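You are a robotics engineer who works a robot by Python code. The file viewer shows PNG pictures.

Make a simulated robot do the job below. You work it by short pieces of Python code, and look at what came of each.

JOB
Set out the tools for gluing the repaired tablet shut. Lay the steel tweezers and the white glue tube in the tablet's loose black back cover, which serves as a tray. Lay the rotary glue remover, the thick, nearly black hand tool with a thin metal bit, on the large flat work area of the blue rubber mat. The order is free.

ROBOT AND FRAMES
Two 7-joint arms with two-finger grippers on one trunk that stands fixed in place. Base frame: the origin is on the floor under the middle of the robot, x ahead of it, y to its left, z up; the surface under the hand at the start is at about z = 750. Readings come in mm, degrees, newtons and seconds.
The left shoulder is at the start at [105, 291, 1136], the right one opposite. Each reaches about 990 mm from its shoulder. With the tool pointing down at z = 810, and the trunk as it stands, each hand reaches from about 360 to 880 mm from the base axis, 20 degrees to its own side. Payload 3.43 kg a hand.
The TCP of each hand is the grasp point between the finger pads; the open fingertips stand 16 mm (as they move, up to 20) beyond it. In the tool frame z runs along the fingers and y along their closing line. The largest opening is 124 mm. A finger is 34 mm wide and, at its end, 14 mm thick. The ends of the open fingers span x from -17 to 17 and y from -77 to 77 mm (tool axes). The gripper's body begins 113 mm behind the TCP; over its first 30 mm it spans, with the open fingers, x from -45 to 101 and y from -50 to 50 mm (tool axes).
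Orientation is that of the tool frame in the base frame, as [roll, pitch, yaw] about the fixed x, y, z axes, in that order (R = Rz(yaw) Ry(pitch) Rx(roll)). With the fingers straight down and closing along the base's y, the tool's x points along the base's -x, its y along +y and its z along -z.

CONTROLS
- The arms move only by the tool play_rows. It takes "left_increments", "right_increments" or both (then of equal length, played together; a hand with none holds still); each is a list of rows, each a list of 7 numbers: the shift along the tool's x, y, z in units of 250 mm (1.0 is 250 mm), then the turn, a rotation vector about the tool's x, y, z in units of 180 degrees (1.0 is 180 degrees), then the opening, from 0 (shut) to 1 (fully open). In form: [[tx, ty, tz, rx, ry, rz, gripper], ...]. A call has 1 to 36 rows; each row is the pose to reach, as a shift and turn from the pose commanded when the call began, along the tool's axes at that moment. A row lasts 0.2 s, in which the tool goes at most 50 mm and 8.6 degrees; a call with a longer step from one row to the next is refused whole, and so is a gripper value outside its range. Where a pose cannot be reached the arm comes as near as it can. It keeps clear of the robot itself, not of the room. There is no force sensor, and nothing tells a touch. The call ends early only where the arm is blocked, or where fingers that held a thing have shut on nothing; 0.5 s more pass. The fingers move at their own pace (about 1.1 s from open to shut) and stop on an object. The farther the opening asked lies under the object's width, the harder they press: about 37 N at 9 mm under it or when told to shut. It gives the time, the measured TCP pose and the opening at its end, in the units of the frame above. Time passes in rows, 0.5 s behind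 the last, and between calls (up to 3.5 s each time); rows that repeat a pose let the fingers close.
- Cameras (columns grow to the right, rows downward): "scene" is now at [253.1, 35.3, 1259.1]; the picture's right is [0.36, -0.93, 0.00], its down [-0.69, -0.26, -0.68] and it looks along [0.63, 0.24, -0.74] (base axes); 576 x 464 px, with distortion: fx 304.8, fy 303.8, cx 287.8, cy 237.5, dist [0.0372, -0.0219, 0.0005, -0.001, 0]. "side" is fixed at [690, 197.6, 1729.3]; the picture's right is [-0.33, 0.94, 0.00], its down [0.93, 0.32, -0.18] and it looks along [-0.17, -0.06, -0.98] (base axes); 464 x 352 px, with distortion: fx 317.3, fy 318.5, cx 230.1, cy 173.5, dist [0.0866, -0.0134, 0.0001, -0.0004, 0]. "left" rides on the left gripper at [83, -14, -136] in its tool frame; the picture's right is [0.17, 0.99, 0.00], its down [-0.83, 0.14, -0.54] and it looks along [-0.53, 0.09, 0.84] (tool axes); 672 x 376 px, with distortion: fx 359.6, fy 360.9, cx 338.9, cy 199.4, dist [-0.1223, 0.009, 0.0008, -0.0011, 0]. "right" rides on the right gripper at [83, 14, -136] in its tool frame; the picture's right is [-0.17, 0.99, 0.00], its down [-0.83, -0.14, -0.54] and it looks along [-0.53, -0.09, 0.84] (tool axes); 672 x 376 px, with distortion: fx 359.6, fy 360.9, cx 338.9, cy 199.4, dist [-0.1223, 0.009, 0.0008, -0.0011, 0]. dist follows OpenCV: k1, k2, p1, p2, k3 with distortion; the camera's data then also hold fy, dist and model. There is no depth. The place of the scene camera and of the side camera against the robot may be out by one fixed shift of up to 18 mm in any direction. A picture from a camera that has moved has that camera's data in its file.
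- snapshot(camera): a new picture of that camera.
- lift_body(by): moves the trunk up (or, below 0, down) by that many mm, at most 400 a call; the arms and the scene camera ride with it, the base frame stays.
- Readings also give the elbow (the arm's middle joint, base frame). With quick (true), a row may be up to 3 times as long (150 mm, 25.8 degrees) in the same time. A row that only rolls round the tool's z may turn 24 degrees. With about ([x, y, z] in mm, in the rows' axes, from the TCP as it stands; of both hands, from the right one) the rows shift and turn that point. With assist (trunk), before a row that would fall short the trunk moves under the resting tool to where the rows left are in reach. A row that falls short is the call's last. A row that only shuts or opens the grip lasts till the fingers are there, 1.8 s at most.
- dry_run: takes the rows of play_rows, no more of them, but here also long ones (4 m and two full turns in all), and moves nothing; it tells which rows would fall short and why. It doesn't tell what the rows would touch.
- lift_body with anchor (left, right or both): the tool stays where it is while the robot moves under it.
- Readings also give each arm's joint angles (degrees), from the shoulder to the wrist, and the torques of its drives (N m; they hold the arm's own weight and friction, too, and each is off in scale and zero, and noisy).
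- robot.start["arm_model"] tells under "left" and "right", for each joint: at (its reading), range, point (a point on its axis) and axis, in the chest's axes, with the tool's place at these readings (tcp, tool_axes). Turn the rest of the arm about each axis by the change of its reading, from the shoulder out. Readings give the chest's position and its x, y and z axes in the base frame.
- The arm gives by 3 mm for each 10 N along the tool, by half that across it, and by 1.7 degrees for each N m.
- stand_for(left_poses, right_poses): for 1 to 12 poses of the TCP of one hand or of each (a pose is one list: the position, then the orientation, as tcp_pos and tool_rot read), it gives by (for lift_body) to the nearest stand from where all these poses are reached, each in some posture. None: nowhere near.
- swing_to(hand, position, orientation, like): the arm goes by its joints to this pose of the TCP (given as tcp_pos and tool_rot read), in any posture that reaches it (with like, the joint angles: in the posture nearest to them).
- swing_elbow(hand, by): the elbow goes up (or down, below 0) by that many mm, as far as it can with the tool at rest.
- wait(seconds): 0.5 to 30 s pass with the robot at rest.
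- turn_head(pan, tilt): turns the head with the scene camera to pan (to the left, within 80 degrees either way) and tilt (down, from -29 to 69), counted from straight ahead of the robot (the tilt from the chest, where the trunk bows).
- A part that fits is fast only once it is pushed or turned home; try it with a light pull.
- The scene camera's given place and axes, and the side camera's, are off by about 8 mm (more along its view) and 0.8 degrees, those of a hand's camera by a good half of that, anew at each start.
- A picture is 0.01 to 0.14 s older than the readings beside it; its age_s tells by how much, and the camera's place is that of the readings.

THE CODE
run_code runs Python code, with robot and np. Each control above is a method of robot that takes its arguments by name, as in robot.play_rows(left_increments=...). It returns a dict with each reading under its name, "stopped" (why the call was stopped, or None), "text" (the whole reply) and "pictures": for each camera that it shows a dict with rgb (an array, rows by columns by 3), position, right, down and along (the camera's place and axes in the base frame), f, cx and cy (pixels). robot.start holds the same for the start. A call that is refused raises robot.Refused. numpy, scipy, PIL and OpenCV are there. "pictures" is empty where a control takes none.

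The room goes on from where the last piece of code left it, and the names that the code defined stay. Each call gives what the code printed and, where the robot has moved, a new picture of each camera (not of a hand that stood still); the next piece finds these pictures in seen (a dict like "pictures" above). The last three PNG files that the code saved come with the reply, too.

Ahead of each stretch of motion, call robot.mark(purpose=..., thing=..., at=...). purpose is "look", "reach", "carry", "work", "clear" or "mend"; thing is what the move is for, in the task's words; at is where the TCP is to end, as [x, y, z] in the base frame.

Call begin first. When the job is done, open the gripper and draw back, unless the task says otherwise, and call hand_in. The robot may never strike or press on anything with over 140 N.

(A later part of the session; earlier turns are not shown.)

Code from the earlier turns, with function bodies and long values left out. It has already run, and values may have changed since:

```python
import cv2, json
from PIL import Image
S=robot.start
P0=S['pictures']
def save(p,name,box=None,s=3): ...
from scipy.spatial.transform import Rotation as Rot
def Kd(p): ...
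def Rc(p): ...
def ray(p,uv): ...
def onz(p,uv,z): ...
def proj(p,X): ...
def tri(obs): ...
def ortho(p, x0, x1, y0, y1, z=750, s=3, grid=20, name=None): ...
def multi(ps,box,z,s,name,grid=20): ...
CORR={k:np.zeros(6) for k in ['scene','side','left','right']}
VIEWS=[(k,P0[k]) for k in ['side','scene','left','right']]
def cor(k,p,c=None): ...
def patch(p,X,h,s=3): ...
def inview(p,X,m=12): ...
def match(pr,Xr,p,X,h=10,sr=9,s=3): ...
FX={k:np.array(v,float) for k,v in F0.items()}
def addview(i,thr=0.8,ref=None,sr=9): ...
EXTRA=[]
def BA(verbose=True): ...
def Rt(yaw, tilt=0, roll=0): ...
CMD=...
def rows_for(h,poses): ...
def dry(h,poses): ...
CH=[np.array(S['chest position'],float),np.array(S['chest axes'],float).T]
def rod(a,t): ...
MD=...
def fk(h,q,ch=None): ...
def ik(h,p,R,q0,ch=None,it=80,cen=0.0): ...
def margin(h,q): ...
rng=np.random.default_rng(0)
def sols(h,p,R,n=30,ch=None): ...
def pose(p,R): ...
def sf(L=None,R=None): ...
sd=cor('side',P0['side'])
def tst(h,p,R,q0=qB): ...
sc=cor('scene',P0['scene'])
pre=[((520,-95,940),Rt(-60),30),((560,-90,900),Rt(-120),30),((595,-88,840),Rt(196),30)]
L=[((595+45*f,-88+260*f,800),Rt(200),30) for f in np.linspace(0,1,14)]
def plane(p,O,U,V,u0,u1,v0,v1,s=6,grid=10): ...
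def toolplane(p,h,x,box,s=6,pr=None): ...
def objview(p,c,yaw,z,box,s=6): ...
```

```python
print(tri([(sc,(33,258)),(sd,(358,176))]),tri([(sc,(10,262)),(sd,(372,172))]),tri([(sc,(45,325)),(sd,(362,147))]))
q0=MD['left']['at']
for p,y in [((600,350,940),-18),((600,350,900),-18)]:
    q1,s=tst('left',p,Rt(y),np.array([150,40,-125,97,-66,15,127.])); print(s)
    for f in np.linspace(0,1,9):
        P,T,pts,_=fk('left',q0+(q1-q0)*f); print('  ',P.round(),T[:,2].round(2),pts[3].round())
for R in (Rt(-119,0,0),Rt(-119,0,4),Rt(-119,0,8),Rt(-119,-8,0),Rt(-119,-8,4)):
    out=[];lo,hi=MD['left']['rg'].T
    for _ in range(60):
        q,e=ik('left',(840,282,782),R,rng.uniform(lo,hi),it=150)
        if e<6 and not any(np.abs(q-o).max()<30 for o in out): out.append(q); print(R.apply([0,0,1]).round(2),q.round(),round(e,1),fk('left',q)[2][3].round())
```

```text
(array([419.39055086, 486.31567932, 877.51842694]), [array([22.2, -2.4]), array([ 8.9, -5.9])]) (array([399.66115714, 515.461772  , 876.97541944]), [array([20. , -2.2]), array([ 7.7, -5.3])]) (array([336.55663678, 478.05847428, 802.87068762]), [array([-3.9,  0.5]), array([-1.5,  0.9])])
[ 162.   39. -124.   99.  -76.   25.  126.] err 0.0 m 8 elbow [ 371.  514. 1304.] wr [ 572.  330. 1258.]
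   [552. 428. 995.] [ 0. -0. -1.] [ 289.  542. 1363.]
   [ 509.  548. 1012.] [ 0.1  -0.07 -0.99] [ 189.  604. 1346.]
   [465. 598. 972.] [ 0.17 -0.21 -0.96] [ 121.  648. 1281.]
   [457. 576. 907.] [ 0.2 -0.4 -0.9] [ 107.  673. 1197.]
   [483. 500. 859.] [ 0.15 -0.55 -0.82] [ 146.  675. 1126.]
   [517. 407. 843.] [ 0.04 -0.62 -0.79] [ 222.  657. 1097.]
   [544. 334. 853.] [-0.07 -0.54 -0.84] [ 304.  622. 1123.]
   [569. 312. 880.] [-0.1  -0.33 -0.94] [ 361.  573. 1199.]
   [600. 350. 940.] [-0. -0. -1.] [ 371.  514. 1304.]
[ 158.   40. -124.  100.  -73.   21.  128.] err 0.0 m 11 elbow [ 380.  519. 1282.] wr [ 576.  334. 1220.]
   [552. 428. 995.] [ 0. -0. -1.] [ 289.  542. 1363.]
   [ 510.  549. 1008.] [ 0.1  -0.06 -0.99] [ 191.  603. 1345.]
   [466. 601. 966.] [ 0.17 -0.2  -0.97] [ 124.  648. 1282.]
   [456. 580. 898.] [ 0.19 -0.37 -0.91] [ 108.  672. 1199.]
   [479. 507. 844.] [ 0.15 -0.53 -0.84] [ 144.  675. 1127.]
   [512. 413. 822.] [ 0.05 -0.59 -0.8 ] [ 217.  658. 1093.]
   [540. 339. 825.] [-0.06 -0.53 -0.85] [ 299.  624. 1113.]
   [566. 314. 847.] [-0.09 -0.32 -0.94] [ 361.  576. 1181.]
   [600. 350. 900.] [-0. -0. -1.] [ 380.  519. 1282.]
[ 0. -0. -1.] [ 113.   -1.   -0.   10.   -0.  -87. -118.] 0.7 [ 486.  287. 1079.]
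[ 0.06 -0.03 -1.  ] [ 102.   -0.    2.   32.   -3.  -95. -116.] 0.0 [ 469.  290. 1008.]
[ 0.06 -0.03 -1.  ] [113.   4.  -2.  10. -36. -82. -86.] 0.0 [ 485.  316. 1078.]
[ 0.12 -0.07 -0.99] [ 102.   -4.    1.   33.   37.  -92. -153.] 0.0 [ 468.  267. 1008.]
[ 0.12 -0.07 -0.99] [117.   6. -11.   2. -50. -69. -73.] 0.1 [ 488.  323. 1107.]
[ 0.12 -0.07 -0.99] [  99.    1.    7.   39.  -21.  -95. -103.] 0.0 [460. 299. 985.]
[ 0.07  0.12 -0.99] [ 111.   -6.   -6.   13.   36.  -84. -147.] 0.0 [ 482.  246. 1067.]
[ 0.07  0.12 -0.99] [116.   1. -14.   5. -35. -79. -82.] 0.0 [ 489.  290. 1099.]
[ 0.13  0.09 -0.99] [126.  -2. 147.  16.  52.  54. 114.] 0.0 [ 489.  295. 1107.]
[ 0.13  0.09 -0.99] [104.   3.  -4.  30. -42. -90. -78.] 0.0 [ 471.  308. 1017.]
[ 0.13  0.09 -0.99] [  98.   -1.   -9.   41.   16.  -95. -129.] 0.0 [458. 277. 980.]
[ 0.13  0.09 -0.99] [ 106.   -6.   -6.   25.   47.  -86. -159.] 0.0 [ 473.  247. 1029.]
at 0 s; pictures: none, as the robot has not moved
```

```python
LAST=[S]
def show(r,h='left'):
    LAST[0]=r
    print('t',r['t'],'stopped',r['stopped'],'| tcp',r[h+'_tcp_pos'],r[h+'_tool_rot'],'w',r[h+'_gripper_width'],'\n q',r[h+'_joint angles'],'tq',r[h+'_joint torques'],'chest',r['chest position'])
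    CH[0]=np.array(r['chest position'],float); CH[1]=np.array(r['chest axes'],float).T
robot.mark(purpose='reach',thing='white glue tube',at=[610,345,773])
try:
    r=robot.swing_to(hand='left',position=[600,350,940],orientation=pose((0,0,0),Rt(-18))[3:],like=[162,39,-124,99,-76,25,126]); show(r)
    CMD['left']=[np.array([600,350,940.]),Rt(-18),124.]
    print(r['text'])
except robot.Refused as e: print('refused',e)
```

```text
t 9.1 stopped None | tcp [600.9, 350.1, 940.1] [-179.8, 0.0, 161.8] w 123.8 
 q [161.3, 39.6, -123.5, 98.8, -76.4, 24.7, 126.1] tq [22.75, -5.39, 8.72, -3.79, -0.01, 0.06, 0.03] chest [89.4, -1.0, 1149.1]
t: 9.1
left_tcp_pos: [600.9, 350.1, 940.1]
left_tool_rot: [-179.8, 0.0, 161.8]
left_gripper_width: 123.8
left_joint angles: [161.3, 39.6, -123.5, 98.8, -76.4, 24.7, 126.1]
left_joint torques: [22.75, -5.39, 8.72, -3.79, -0.01, 0.06, 0.03]
left_elbow: [371.1, 518.5, 1303.9]
right_tcp_pos: [504.2, -97.0, 964.1]
right_tool_rot: [180.0, 0.1, -180.0]
right_gripper_width: 124.1
right_joint angles: [165.5, 14.3, -113.2, 112.6, -63.6, 30.3, -172.4]
right_joint torques: [22.78, 2.22, 10.15, -5.81, 0.25, -0.13, -0.11]
right_elbow: [406.6, -356.3, 1368.1]
trunk travel left (down, up): [-286.0, 305.0]
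chest position: [89.4, -1.0, 1149.1]
chest axes: [[0.8065, 0.0, -0.5912], [0.0, 1.0, 0.0], [0.5912, 0.0, 0.8065]]
head pan, tilt: [21.0, 47.4]
at 9 s; pictures: scene, left, side
```

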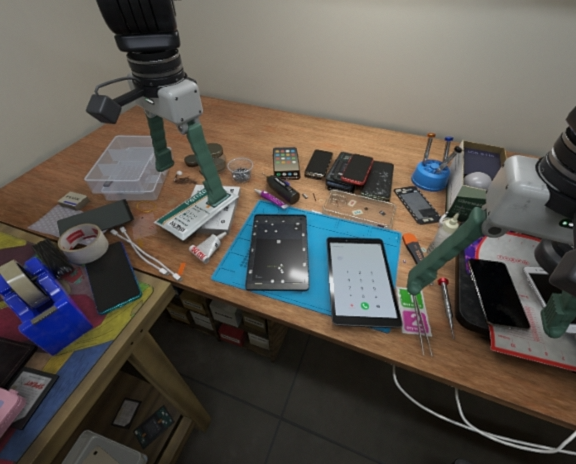

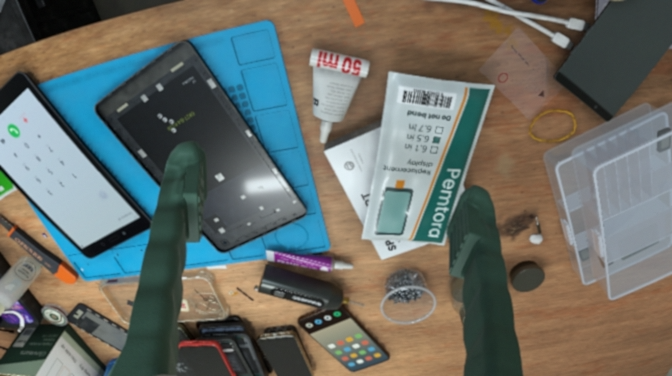

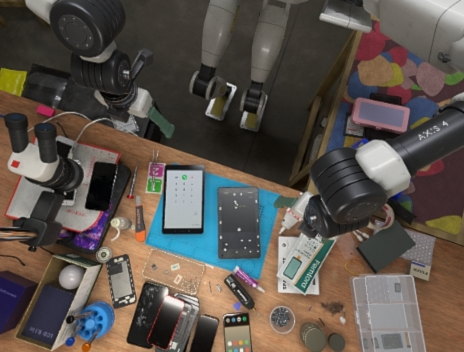

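```python
P1=dict(seen)
VIEWS.append(('left',P1['left'])); addview(4); BA()
Image.fromarray(np.hstack([objview(cor(k,p),(603,349),-18,762,(-50,50,-60,60),5) for k,p in(VIEWS[0],VIEWS[2],VIEWS[4])])).save('a.png')
Image.fromarray(np.hstack([objview(cor(k,p),(838,274),61,765,(-50,50,-90,70),4) for k,p in(VIEWS[0],VIEWS[1],VIEWS[3],VIEWS[4])])).save('b.png')
save(P1['left'],'c.png',(220,220,400,340),7)
pre=[((610,345,773),Rt(-18),50),((610,345,815),Rt(-18),50),((625,207,815),Rt(8),50),((625,207,776),Rt(8),50),((625,207,830),Rt(8),50),((720,240,860),Rt(-60),50)]
for t,r in [(0,8),(0,10),(0,12),(-8,6),(-8,8),(-12,6)]:
    print(t,r); dry('left',pre+[((830,286,830),Rt(-119,t,r),50),((842,281,778),Rt(-119,t,r),50),((830,286,830),Rt(-119,t,r),50),((660,125,820),Rt(-160,t,0),50),((660,125,780),Rt(-160,t,0),50)])
```

```text
4 left [('c1', 1.0), ('c2', 1.0), ('c5', 0.99), ('c6', 0.98), ('c7', 1.0), ('c8', 1.0), ('c9', 0.99), ('c10', 0.86), ('c13', 0.82), ('c14', 1.0), ('m1', 1.0), ('m2', 0.97), ('m3', 0.95), ('or', 0.99), ('wh', 1.0), ('star', 0.99), ('s1', 1.0), ('s2', 0.99), ('s4', 0.99), ('g1', 0.99), ('pem', 0.98), ('pem2', 0.97)]
scene [-2.21 -5.03  7.53  0.34 -0.55  0.1 ] [2.44 2.34 2.45 0.18 0.21 0.16]
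side [-2.06  4.32 12.34 -0.13  0.08 -0.28] [5.25 5.38 4.39 0.32 0.3  0.2 ]
left [-0.28 -1.87 -8.44  0.2  -0.13  0.13] [1.87 1.74 2.32 0.15 0.15 0.16]
right [-2.8  -0.08  4.27 -0.14 -0.05 -0.17] [2.02 1.76 2.3  0.14 0.16 0.16]
c1 [672.3 213.7 754.6] [2.3 1.7 3.3] {0: 0.1, 1: 0.0, 2: 0.1, 3: 0.1, 4: 0.0}
c2 [740.  193.6 754.6] [2.7 1.8 3.3] {0: 0.1, 1: 0.1, 2: 0.0, 3: 0.1, 4: 0.0}
c3 [711.5 169.9 754.8] [2.6 1.7 3.3] {0: 0.1, 1: 0.1, 2: 0.3, 3: 0.1}
c4 [671.3 154.5 754.8] [2.4 1.7 3.3] {0: 0.0, 1: 0.0, 2: 0.3, 3: 0.2}
c5 [632.4 141.1 754.8] [2.2 1.6 3.3] {0: 0.2, 1: 0.0, 2: 0.1, 3: 0.2, 4: 0.2}
c6 [605.5 182.6 754.6] [2.  1.6 3.3] {0: 0.1, 1: 0.0, 2: 0.1, 3: 0.1, 4: 0.0}
c7 [576.6 167.  754.8] [1.9 1.6 3.3] {0: 0.1, 1: 0.0, 2: 0.1, 3: 0.1, 4: 0.1}
c8 [570.1 185.7 754.7] [1.9 1.6 3.3] {0: 0.1, 1: 0.1, 2: 0.1, 3: 0.1, 4: 0.0}
c9 [576.6 236.1 754.6] [1.9 1.6 3.3] {0: 0.2, 1: 0.3, 2: 0.1, 3: 0.0, 4: 0.1}
c10 [629.8 257.2 754.5] [2.2 1.7 3.3] {0: 0.1, 1: 0.2, 3: 0.2, 4: 0.2}
c11 [673.5 274.  754.7] [2.4 1.8 3.3] {0: 0.1, 1: 0.2, 3: 0.2}
c12 [699.1 231.8 754.6] [2.5 1.7 3.3] {0: 0.2, 1: 0.1, 2: 0.1, 3: 0.1}
c13 [716.1 246.9 754.6] [2.6 1.8 3.3] {0: 0.0, 1: 0.1, 3: 0.1, 4: 0.1}
c14 [555.7 208.9 754.7] [1.9 1.5 3.3] {0: 0.2, 1: 0.2, 2: 0.1, 3: 0.1, 4: 0.1}
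m1 [534.6 302.9 752.3] [1.8 1.7 3.4] {0: 0.1, 1: 0.1, 2: 0.1, 4: 0.1}
m2 [784.1 311.3 752. ] [3.  2.  3.4] {0: 0.5, 1: 0.2, 2: 0.1, 3: 0.2, 4: 0.5}
m3 [798.2 -34.  752.4] [3.1 2.3 3.3] {0: 0.3, 1: 0.1, 3: 0.1, 4: 0.0}
or [544.7 373.4 751.1] [1.9 1.9 3.5] {0: 0.2, 1: 0.0, 2: 0.1, 4: 0.1}
wh [797.4 173.7 750.9] [3.  1.9 3.4] {0: 0.0, 1: 0.2, 2: 0.1, 3: 0.0, 4: 0.1}
call [576.9   3.6 760.2] [2.1 1.9 3.5] {0: 0.1, 1: 0.1, 3: 0.1}
star [569.9  26.7 760.1] [2.  1.8 3.3] {0: 0.1, 1: 0.1, 3: 0.1, 4: 0.1}
s1 [704.8 105.2 760. ] [2.5 1.8 3.3] {0: 0.1, 1: 0.1, 2: 0.1, 4: 0.0}
s2 [740.5   1.1 759.9] [2.8 2.1 3.3] {0: 0.1, 1: 0.2, 3: 0.2, 4: 0.3}
s3 [573.8 -53.7 759.8] [2.2 2.1 3.6] {0: 0.2, 1: 0.2, 3: 0.1}
s4 [539.3  49.4 760.1] [1.9 1.7 3.2] {0: 0.0, 1: 0.1, 3: 0.1, 4: 0.0}
w1 [655.6 -89.  751.8] [2.6 2.3 3.6] {0: 0.3, 3: 0.1}
w2 [605.5 -60.7 752.5] [2.3 2.2 3.6] {0: 0.2, 1: 0.1, 3: 0.1}
w3 [ 563.6 -110.9  752.2] [2.2 2.4 3.8] {0: 0.3, 1: 0.4, 3: 0.3}
card1 [826.6  76.5 752.2] [3.2 2.  3.4] {0: 0.1, 1: 0.2, 2: 0.1, 3: 0.1}
card2 [856.4  99.5 752.2] [3.4 2.1 3.5] {0: 0.0, 1: 0.0, 2: 0.0}
g1 [895.9 304.2 758.5] [3.6 2.2 3.4] {0: 0.1, 1: 0.1, 2: 0.1, 3: 0.1, 4: 0.1}
pem [687.9 389.5 781.3] [2.6 2.1 3.4] {0: 0.4, 1: 0.2, 2: 0.1, 4: 0.1}
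pem2 [618.8 420.8 782.7] [2.2 2.1 3.4] {0: 0.1, 1: 0.1, 2: 0.0, 4: 0.1}
usb [513.2 368.  754.9] [1.8 1.9 3.5] {0: 1.2, 1: 0.1, 2: 0.2}
0 8
every row is in reach
0 10
every row is in reach
0 12
every row is in reach
-8 6
every row is in reach
-8 8
every row is in reach
-12 6
every row is in reach
at 9 s; pictures: scene, side, a.png, b.png, c.png
```

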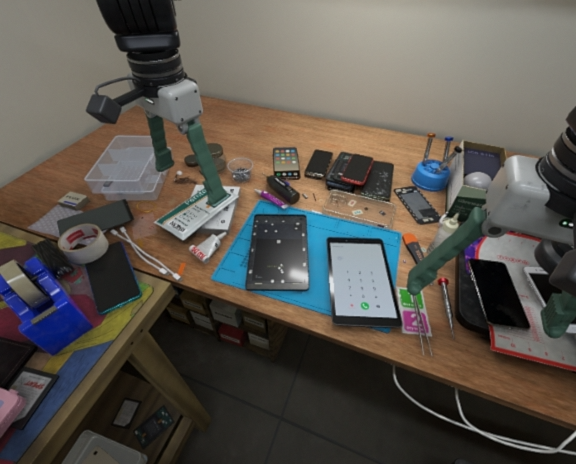

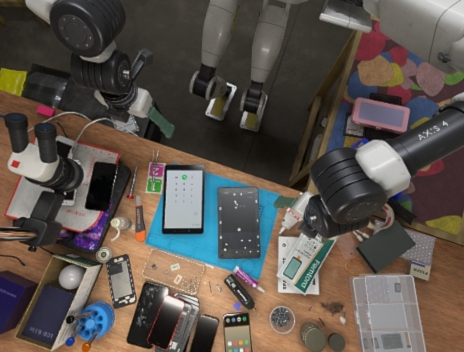

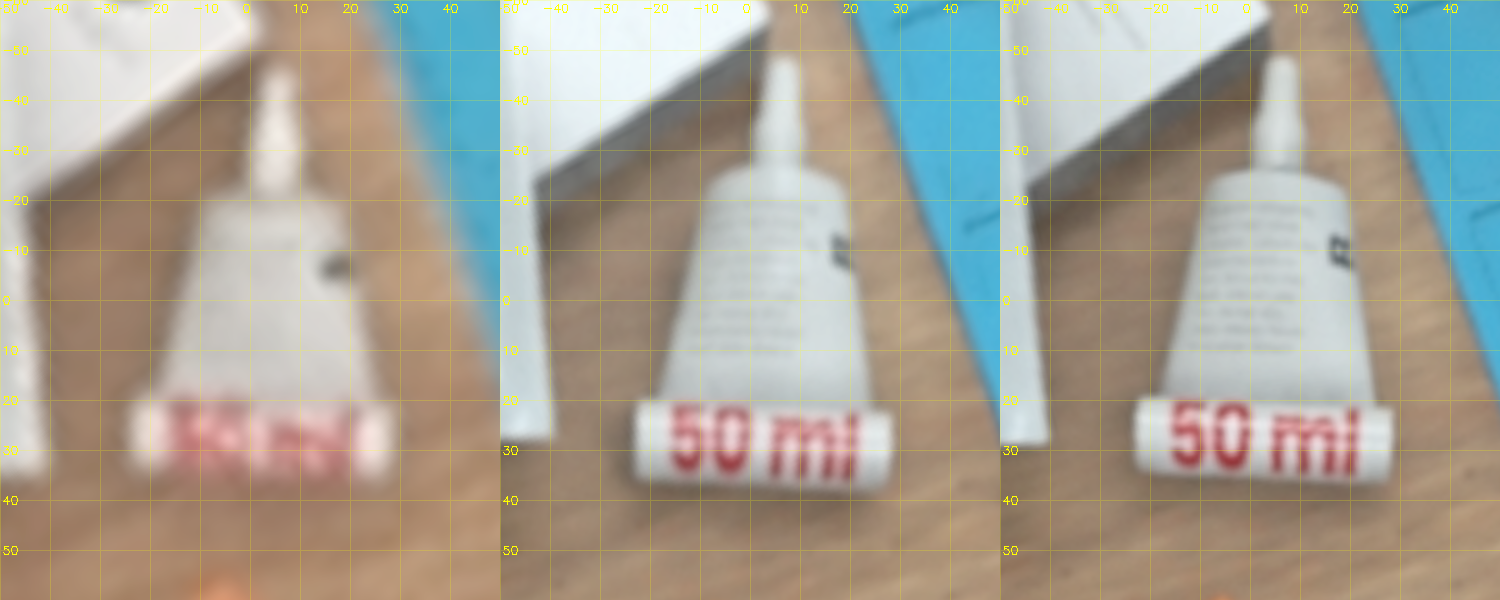

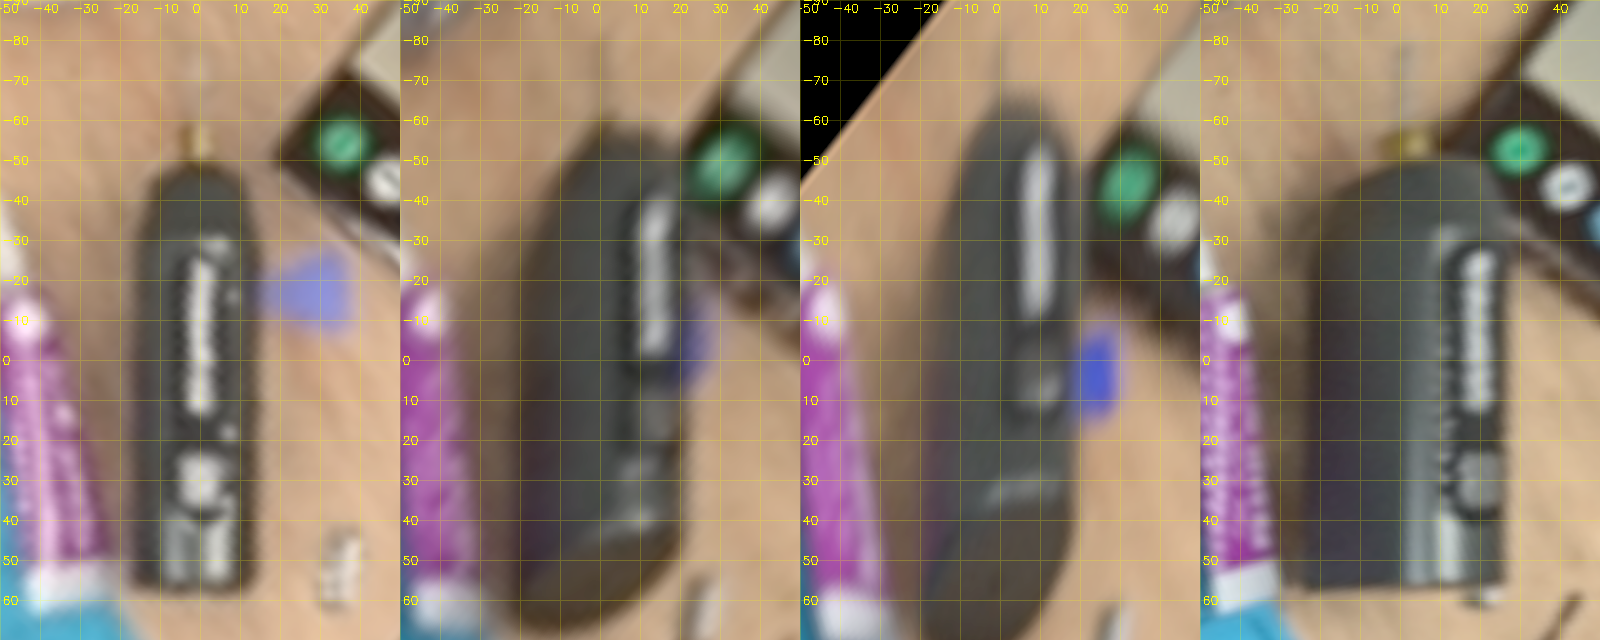

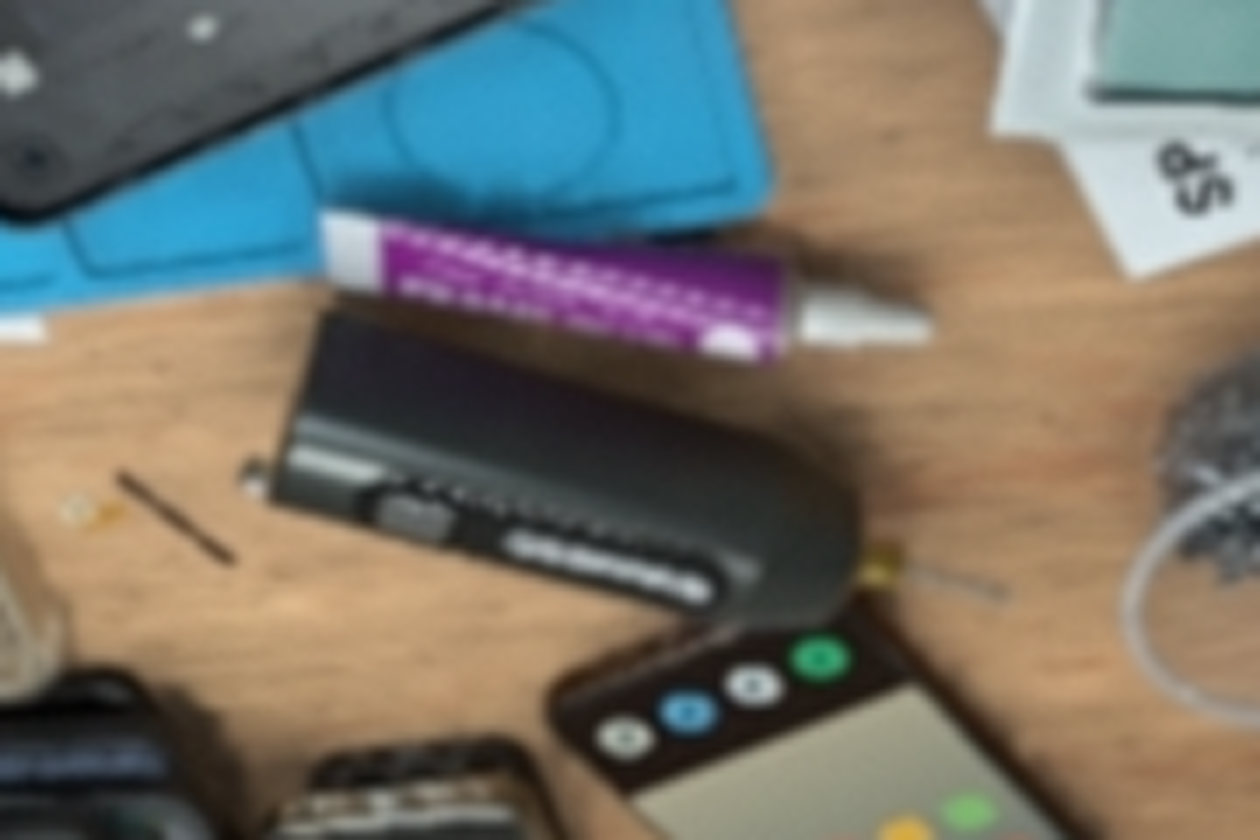

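```python
from scipy.spatial.transform import Slerp
from scipy.ndimage import gaussian_filter1d
def plan(h,wps,v=38,w=7.5,blend=10,ramp=2.0,nmin=2):
    W=[tuple(CMD[h])]+[(np.array(p,float),R,float(g)) for p,R,g in wps]
    d=[max(np.linalg.norm(b[0]-a[0])/v,np.degrees((a[1].inv()*b[1]).magnitude())/w,1e-3) for a,b in zip(W,W[1:])]
    s=np.r_[0,np.cumsum(d)]; L=s[-1]; N=1500; u=np.linspace(0,L,N)
    P=np.stack([np.interp(u,s,[x[0][i] for x in W]) for i in range(3)],1)
    if len(W)>2 and blend:
        sg=blend/v/L*N; pad=min(N-1,int(4*sg))
        P=gaussian_filter1d(np.pad(P,((pad,pad),(0,0)),'reflect',reflect_type='odd'),sg,axis=0)[pad:-pad]
    sl=Slerp(s,Rot.concatenate([x[1] for x in W]))
    n=max(nmin,int(np.ceil(L+ramp))); t=np.arange(n)+.5
    vel=np.minimum(1,np.minimum(t,n-t)/ramp); c=np.minimum(np.cumsum(vel)/vel.sum()*L,L)
    out=[(np.array([np.interp(x,u,P[:,i]) for i in range(3)]),sl(x),float(np.interp(x,s,[y[2] for y in W]))) for x in c]
    out[-1]=W[-1]; return out
def play(h,poses):
    r=robot.play_rows(**{h+'_increments':rows_for(h,poses)}); show(r,h)
    if r['stopped']: print(r['text']); CMD[h]=[np.array(r[h+'_tcp_pos'],float),Rot.from_euler('xyz',r[h+'_tool_rot'],degrees=True),poses[-1][2]]
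    else: CMD[h]=[np.array(poses[-1][0],float),poses[-1][1],poses[-1][2]]
    return r
def meas(r,h='left'): return np.array(r[h+'_tcp_pos'],float),Rot.from_euler('xyz',r[h+'_tool_rot'],degrees=True)
robot.mark(purpose='reach',thing='white glue tube',at=[608,343,775])
r=play('left',plan('left',[((608.3,342.8,812),Rt(-21),50)],v=28))
```

```text
t 10.8 stopped None | tcp [608.0, 342.7, 812.6] [-180.0, -0.1, 158.9] w 50.4 
 q [147.9, 38.6, -125.8, 97.6, -66.3, 13.9, 125.5] tq [24.67, -1.61, 8.47, -2.3, 0.1, 0.13, 0.08] chest [88.3, -0.5, 1148.1]
at 11 s; pictures: scene, left, side
```

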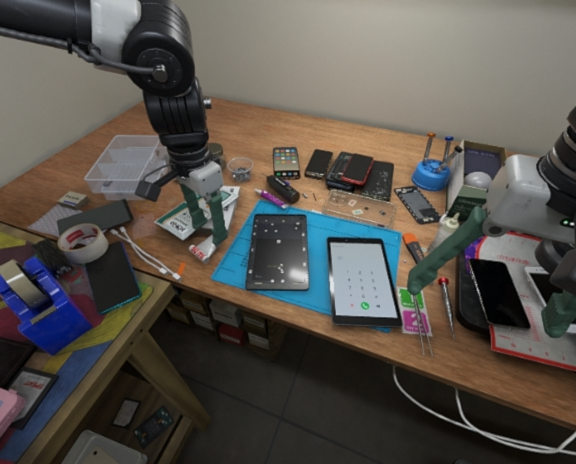

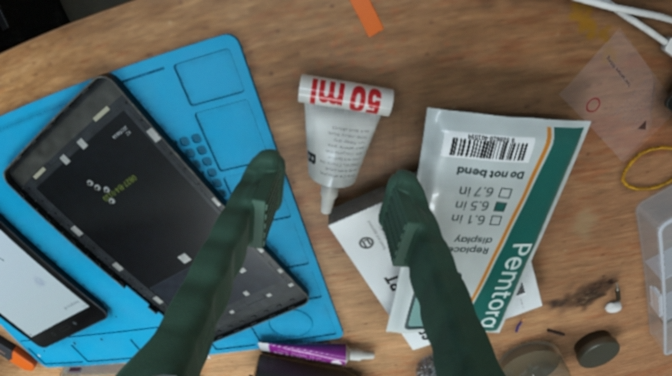

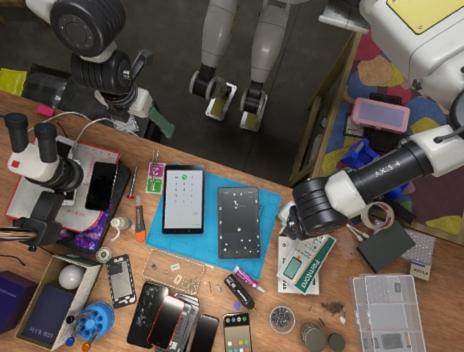

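```python
P2=dict(seen); M2=meas(r)
VIEWS.append(('left',P2['left'])); addview(5); BA(False); print({n:FX[n].round(1) for n in('or','wh','c1','m1')})
save(P2['scene'],'a.png',(130,140,270,280),7)
Image.fromarray(np.vstack([toolplane(cor('left',P2['left']),'left',15,(-100,100,-45,35),7,M2),toolplane(cor('left',P0['left']),'left',15,(-100,100,-45,35),7,meas(S))])).save('b.png')
Image.fromarray(np.hstack([objview(cor(k,p),(608.3,342.8),-21,762,(-55,55,-60,60),6) for k,p in(VIEWS[4],VIEWS[5])])).save('c.png')
```

```text
5 left [('c1', 0.99), ('c3', 0.96), ('c4', 0.95), ('c5', 0.98), ('c6', 0.98), ('c7', 0.99), ('c8', 1.0), ('c9', 0.98), ('c10', 0.92), ('c13', 0.95), ('c14', 1.0), ('m1', 0.99), ('m2', 0.99), ('or', 0.99), ('s1', 1.0), ('s2', 0.99), ('pem2', 0.94)]
scene [-2.5  -4.8   6.62  0.38 -0.61  0.14] [2.39 2.29 2.18 0.17 0.2  0.16]
side [-1.66  3.44 12.5  -0.15  0.13 -0.29] [5.23 5.32 3.19 0.32 0.3  0.2 ]
left [-0.4  -2.98 -8.77  0.21 -0.05  0.19] [1.48 1.59 2.26 0.11 0.14 0.15]
right [-3.41 -0.25  3.24 -0.17  0.   -0.14] [1.63 1.73 2.2  0.14 0.16 0.16]
{'or': array([543.7, 372.4, 751.2]), 'wh': array([796.3, 172.8, 751.3]), 'c1': array([671.2, 212.8, 755. ]), 'm1': array([533.7, 302. , 752.6])}
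at 11 s; pictures: a.png, b.png, c.png
```

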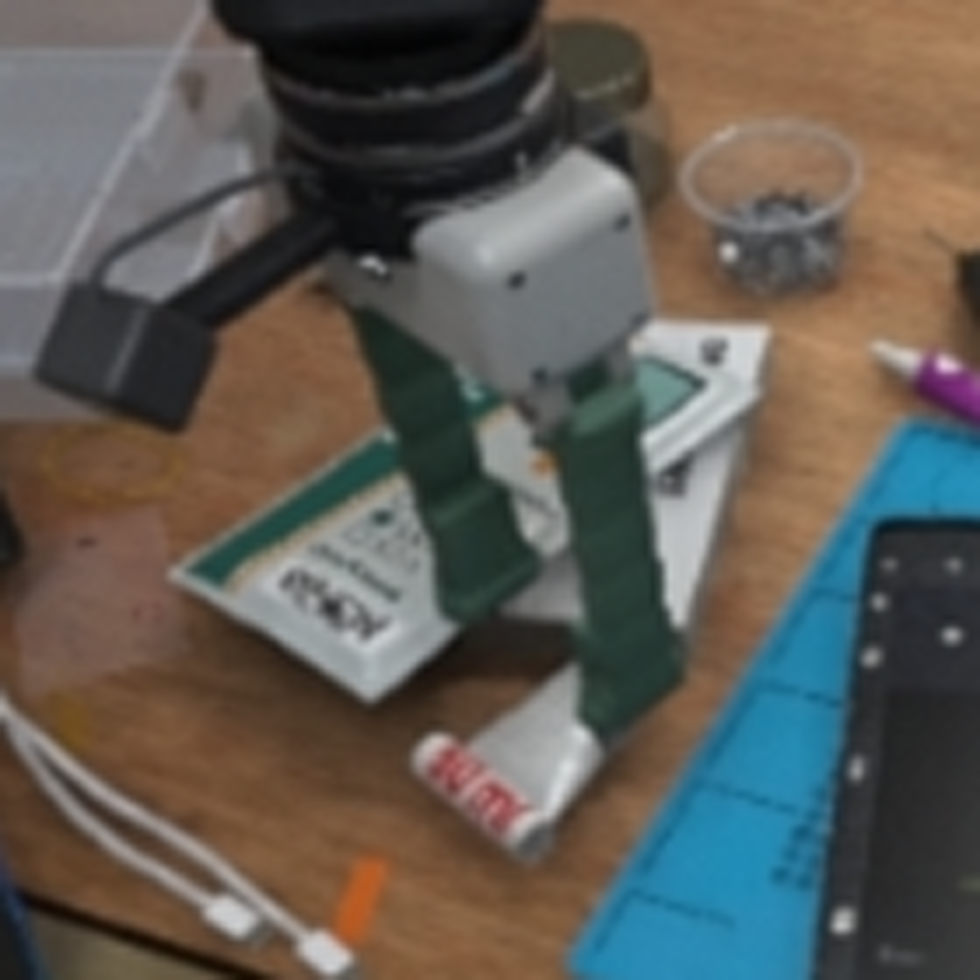

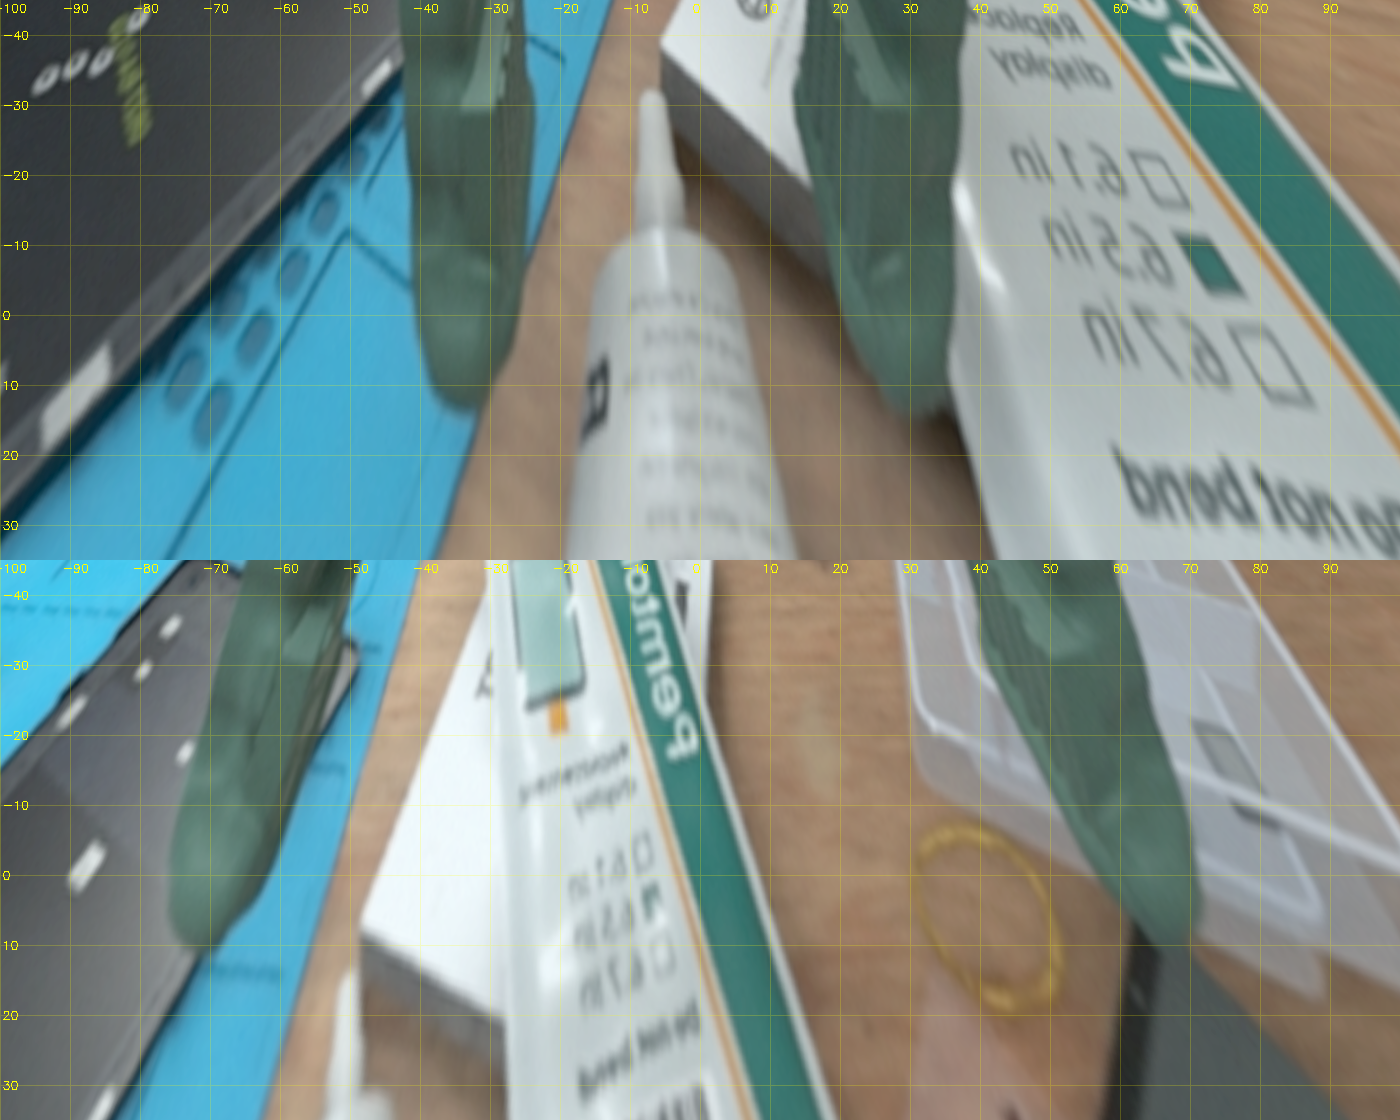

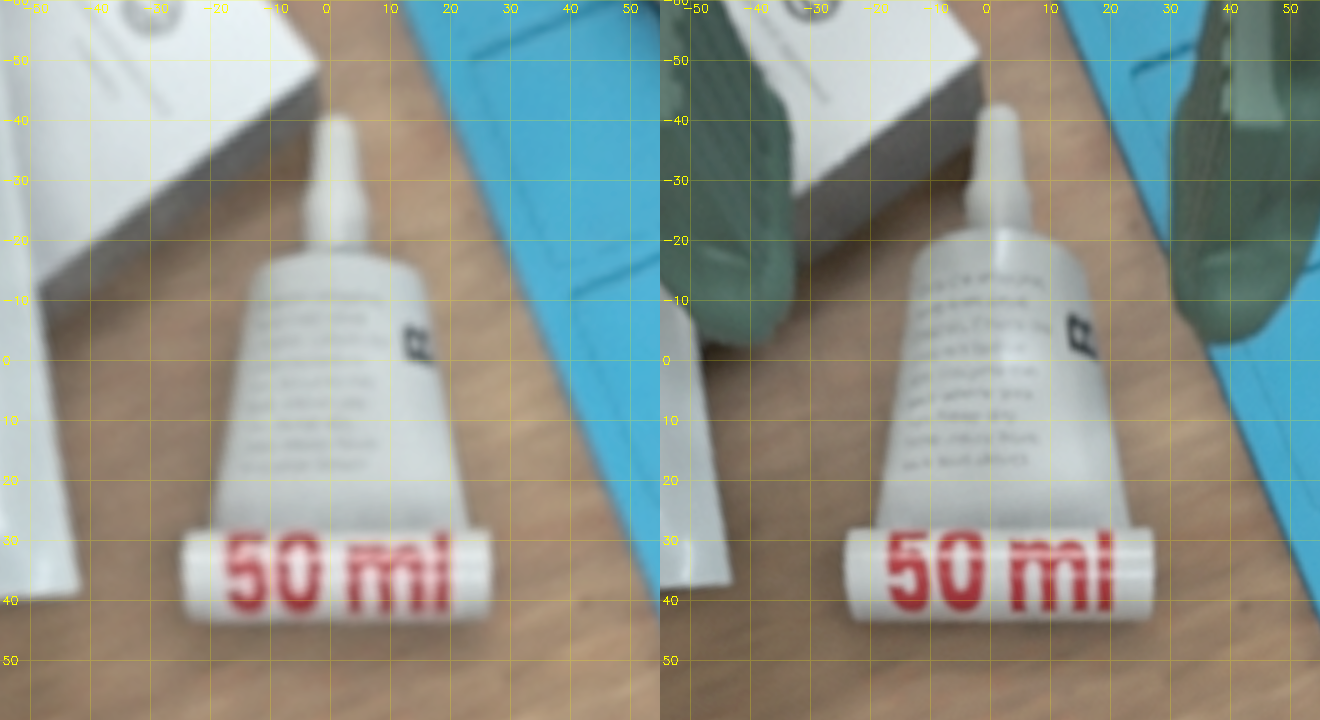

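```python
def tool_uv(k,p,pr,y,z,x=15,c=None): return proj(cor(k,p,c),pr[0]+pr[1].apply([x,y,z]))
def in_tool(k,p,pr,uv,x,c=None):
    q=cor(k,p,c); o=pr[1].inv().apply(q['position']-pr[0]); v=pr[1].inv().apply(ray(q,uv)); return o+v*(x-o[0])/v[0]
ML0,MR0=meas(S,'left'),meas(S,'right')
cR_old=np.array([-0.91,0.26,5.14,-0.14,-0.02,-0.22])
UL=[tool_uv('left',P0['left'],ML0,*a) for a in[(-71.5,11),(68,9.8),(-76.2,4),(71.8,4)]]
UR=[tool_uv('right',P0['right'],MR0,*a,c=cR_old) for a in[(-70,12),(69,9.5),(-73.3,5),(74,3)]]
def fing(C):
    r=[]
    for k,pr,U in(('left',ML0,UL),('right',MR0,UR)):
        a,b,c,d=[in_tool(k,P0[k],pr,u,14.8,C[k]) for u in U]
        r+=[((a[2]+b[2])/2-16)/2.5,(a[2]-b[2])/1.5,(c[1]+d[1])/0.8,((d[1]-c[1])/2-76.5)/1.2]
    return np.array(r+[(r[0]-r[4])*2.5/1.0,(r[3]-r[7])*1.2/0.4])
EXTRA[:]=[fing]; BA(False); print(fing(CORR).round(1),{n:FX[n].round(1) for n in('or','wh','c1','m1')})
G=np.array([606.4,343.7,774.5])
robot.mark(purpose='reach',thing='white glue tube',at=G.tolist())
ps=plan('left',[(G,Rt(-21),50)],v=18)
r=play('left',ps+[(G,Rt(-21),29),(G,Rt(-21),29)])
```

```text
scene [-3.82 -4.12  6.99  0.36 -0.5   0.26] [1.95 1.94 1.62 0.16 0.17 0.11]
side [ 0.05  3.08 13.12 -0.14  0.11 -0.11] [5.11 5.25 2.28 0.31 0.3  0.13]
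left [ 1.06 -4.84 -9.43  0.25 -0.18  0.32] [0.53 0.82 1.65 0.1  0.1  0.08]
right [-1.72 -1.15  3.39 -0.14 -0.09  0.01] [0.57 0.84 1.59 0.13 0.12 0.09]
[-0.3  0.3 -0.2 -0.2 -0.3  0.8 -0.1 -0.2  0.1 -0. ] {'or': array([542.1, 374.3, 750.9]), 'wh': array([795.3, 175.6, 751. ]), 'c1': array([670.1, 215.2, 754.6]), 'm1': array([532.3, 303.9, 752.3])}
t 13.1 stopped None | tcp [606.6, 343.6, 773.8] [-180.0, 0.0, 158.9] w 34.7 
 q [143.5, 38.6, -126.0, 96.7, -63.8, 10.6, 125.2] tq [24.8, -2.55, 9.07, -2.18, 0.0, 0.15, -0.01] chest [88.1, -0.4, 1148.1]
at 13 s; pictures: scene, left, side
```

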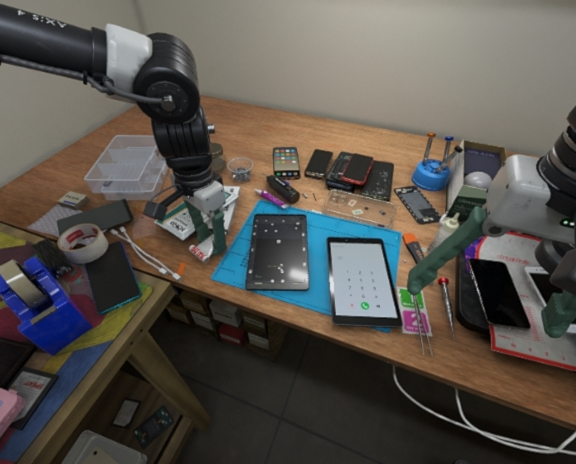

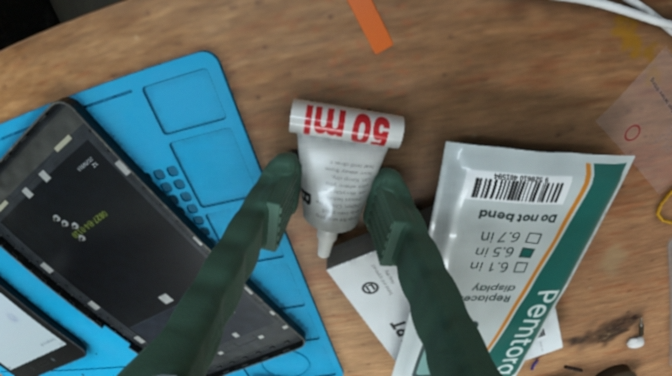

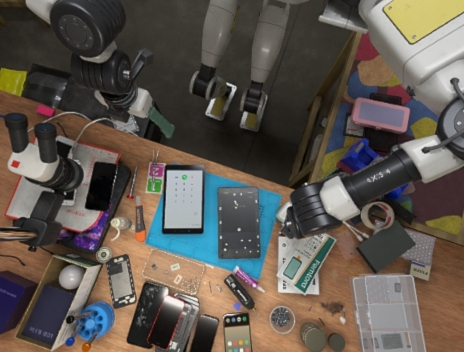

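```python
P3=dict(seen); M3=meas(r)
robot.mark(purpose='carry',thing='white glue tube',at=[615,208,778])
r=play('left',plan('left',[(G+[-2,-2,32],Rt(-21),29),((608,290,818),Rt(-10),29),((615,208,800),Rt(10),29)],v=24,blend=10))
save(r['pictures']['left'] if r['pictures'] else robot.snapshot(camera='left')['pictures']['left'],'a.png',(150,40,550,340),3)
```

```text
t 15.5 stopped None | tcp [615.4, 207.6, 798.6] [179.9, 0.3, -170.2] w 34.7 
 q [140.6, 24.3, -115.7, 94.2, -69.5, 11.3, 168.9] tq [26.95, 0.27, 8.82, -2.34, 0.01, 0.23, -0.03] chest [88.3, -0.5, 1147.6]
at 15 s; pictures: scene, left, side, a.png
```

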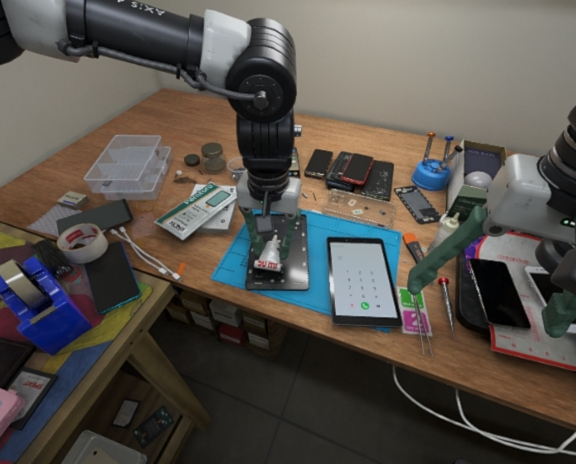

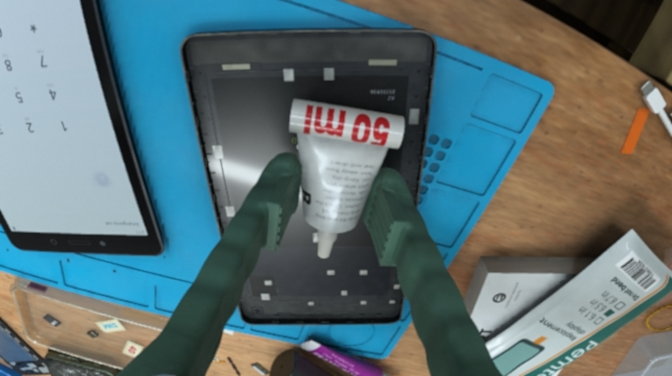

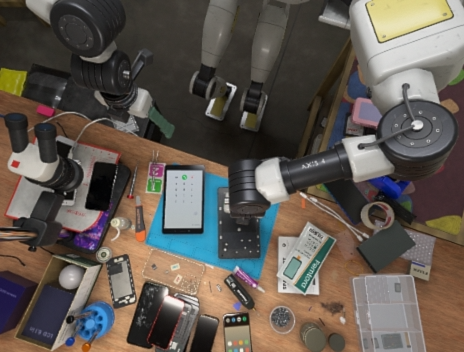

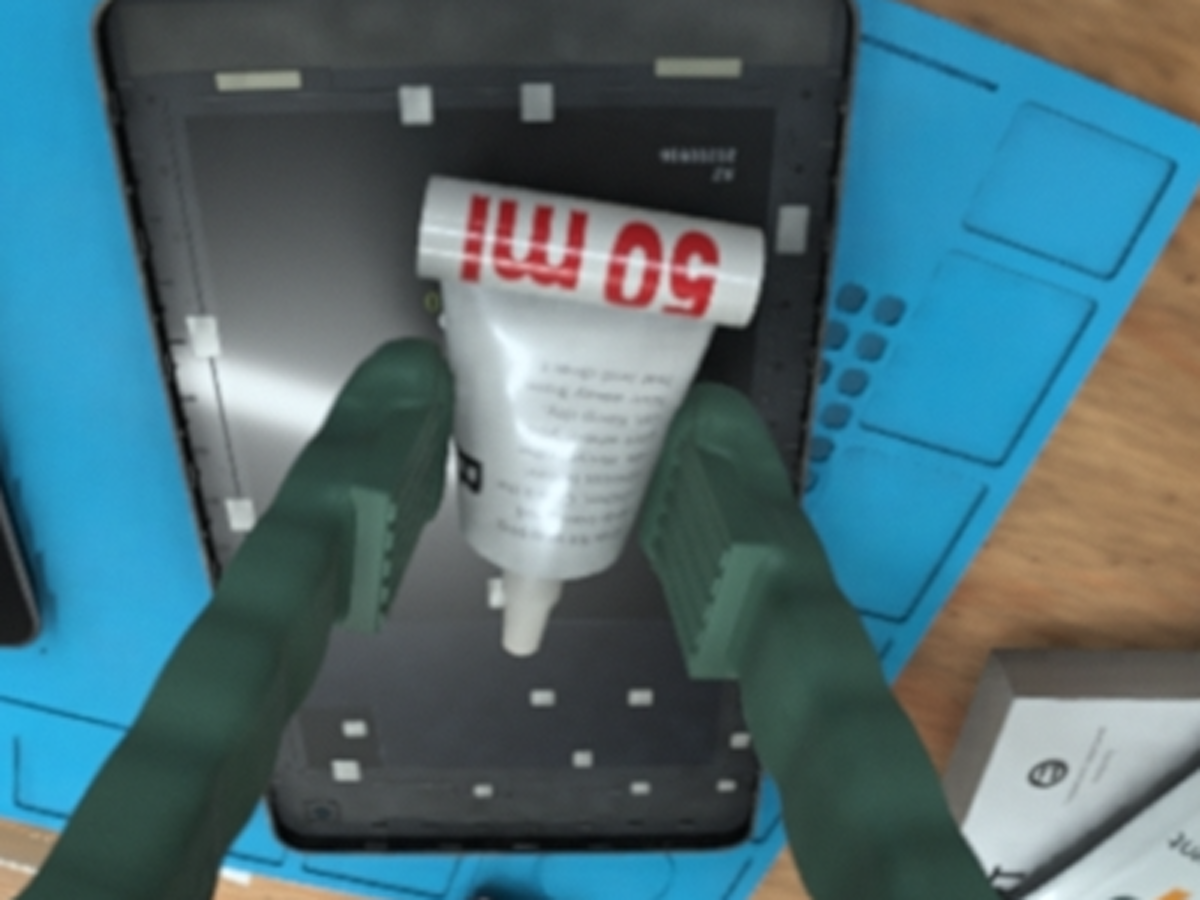

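```python
P4=dict(seen); M4=meas(r)
VIEWS.append(('left',P3['left'])); addview(6,0.9); VIEWS.append(('left',P4['left'])); addview(7,0.9); BA(False); print({n:FX[n].round(1) for n in('or','wh','c1','m1','s1')})
Image.fromarray(np.hstack([objview(cor(k,p),(836,276),61,767,(-60,60,-90,70),4) for k,p in(VIEWS[0],VIEWS[4],VIEWS[1])])).save('a.png')
Image.fromarray(np.hstack([objview(cor(k,p),(650,120),20,760,(-60,60,-150,130),4) for k,p in(VIEWS[0],VIEWS[7],VIEWS[1])])).save('b.png')
```

```text
6 left [('c1', 1.0), ('c3', 0.99), ('c4', 1.0), ('c5', 0.99), ('c6', 0.98), ('c7', 1.0), ('c8', 1.0), ('c9', 0.98), ('c10', 0.93), ('c13', 0.99), ('c14', 1.0), ('m1', 1.0), ('or', 1.0), ('s1', 1.0), ('pem2', 0.98)]
7 left [('c2', 0.98), ('c7', 0.96), ('c8', 0.98), ('c12', 0.94), ('c13', 0.97), ('c14', 0.97), ('m1', 0.98), ('m2', 0.98), ('or', 0.98), ('wh', 0.94), ('s1', 0.99), ('card1', 0.91), ('card2', 0.95), ('pem', 0.97), ('pem2', 0.95), ('usb', 0.96)]
scene [-2.98 -3.51  6.94  0.26 -0.4   0.31] [1.82 1.83 1.54 0.15 0.16 0.11]
side [-0.04  3.43 12.64 -0.15  0.09 -0.03] [5.08 5.18 2.21 0.31 0.3  0.12]
left [  1.1   -4.66 -10.15   0.24  -0.26   0.34] [0.46 0.79 1.48 0.08 0.08 0.07]
right [-1.93 -1.48  3.4  -0.04 -0.17  0.03] [0.56 0.83 1.48 0.12 0.11 0.09]
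{'or': array([542.1, 374.6, 751. ]), 'wh': array([795.3, 176.4, 752.1]), 'c1': array([670.2, 215.6, 755.2]), 'm1': array([532.3, 304.2, 752.9]), 's1': array([703.1, 107.1, 760.5])}
at 15 s; pictures: a.png, b.png
```

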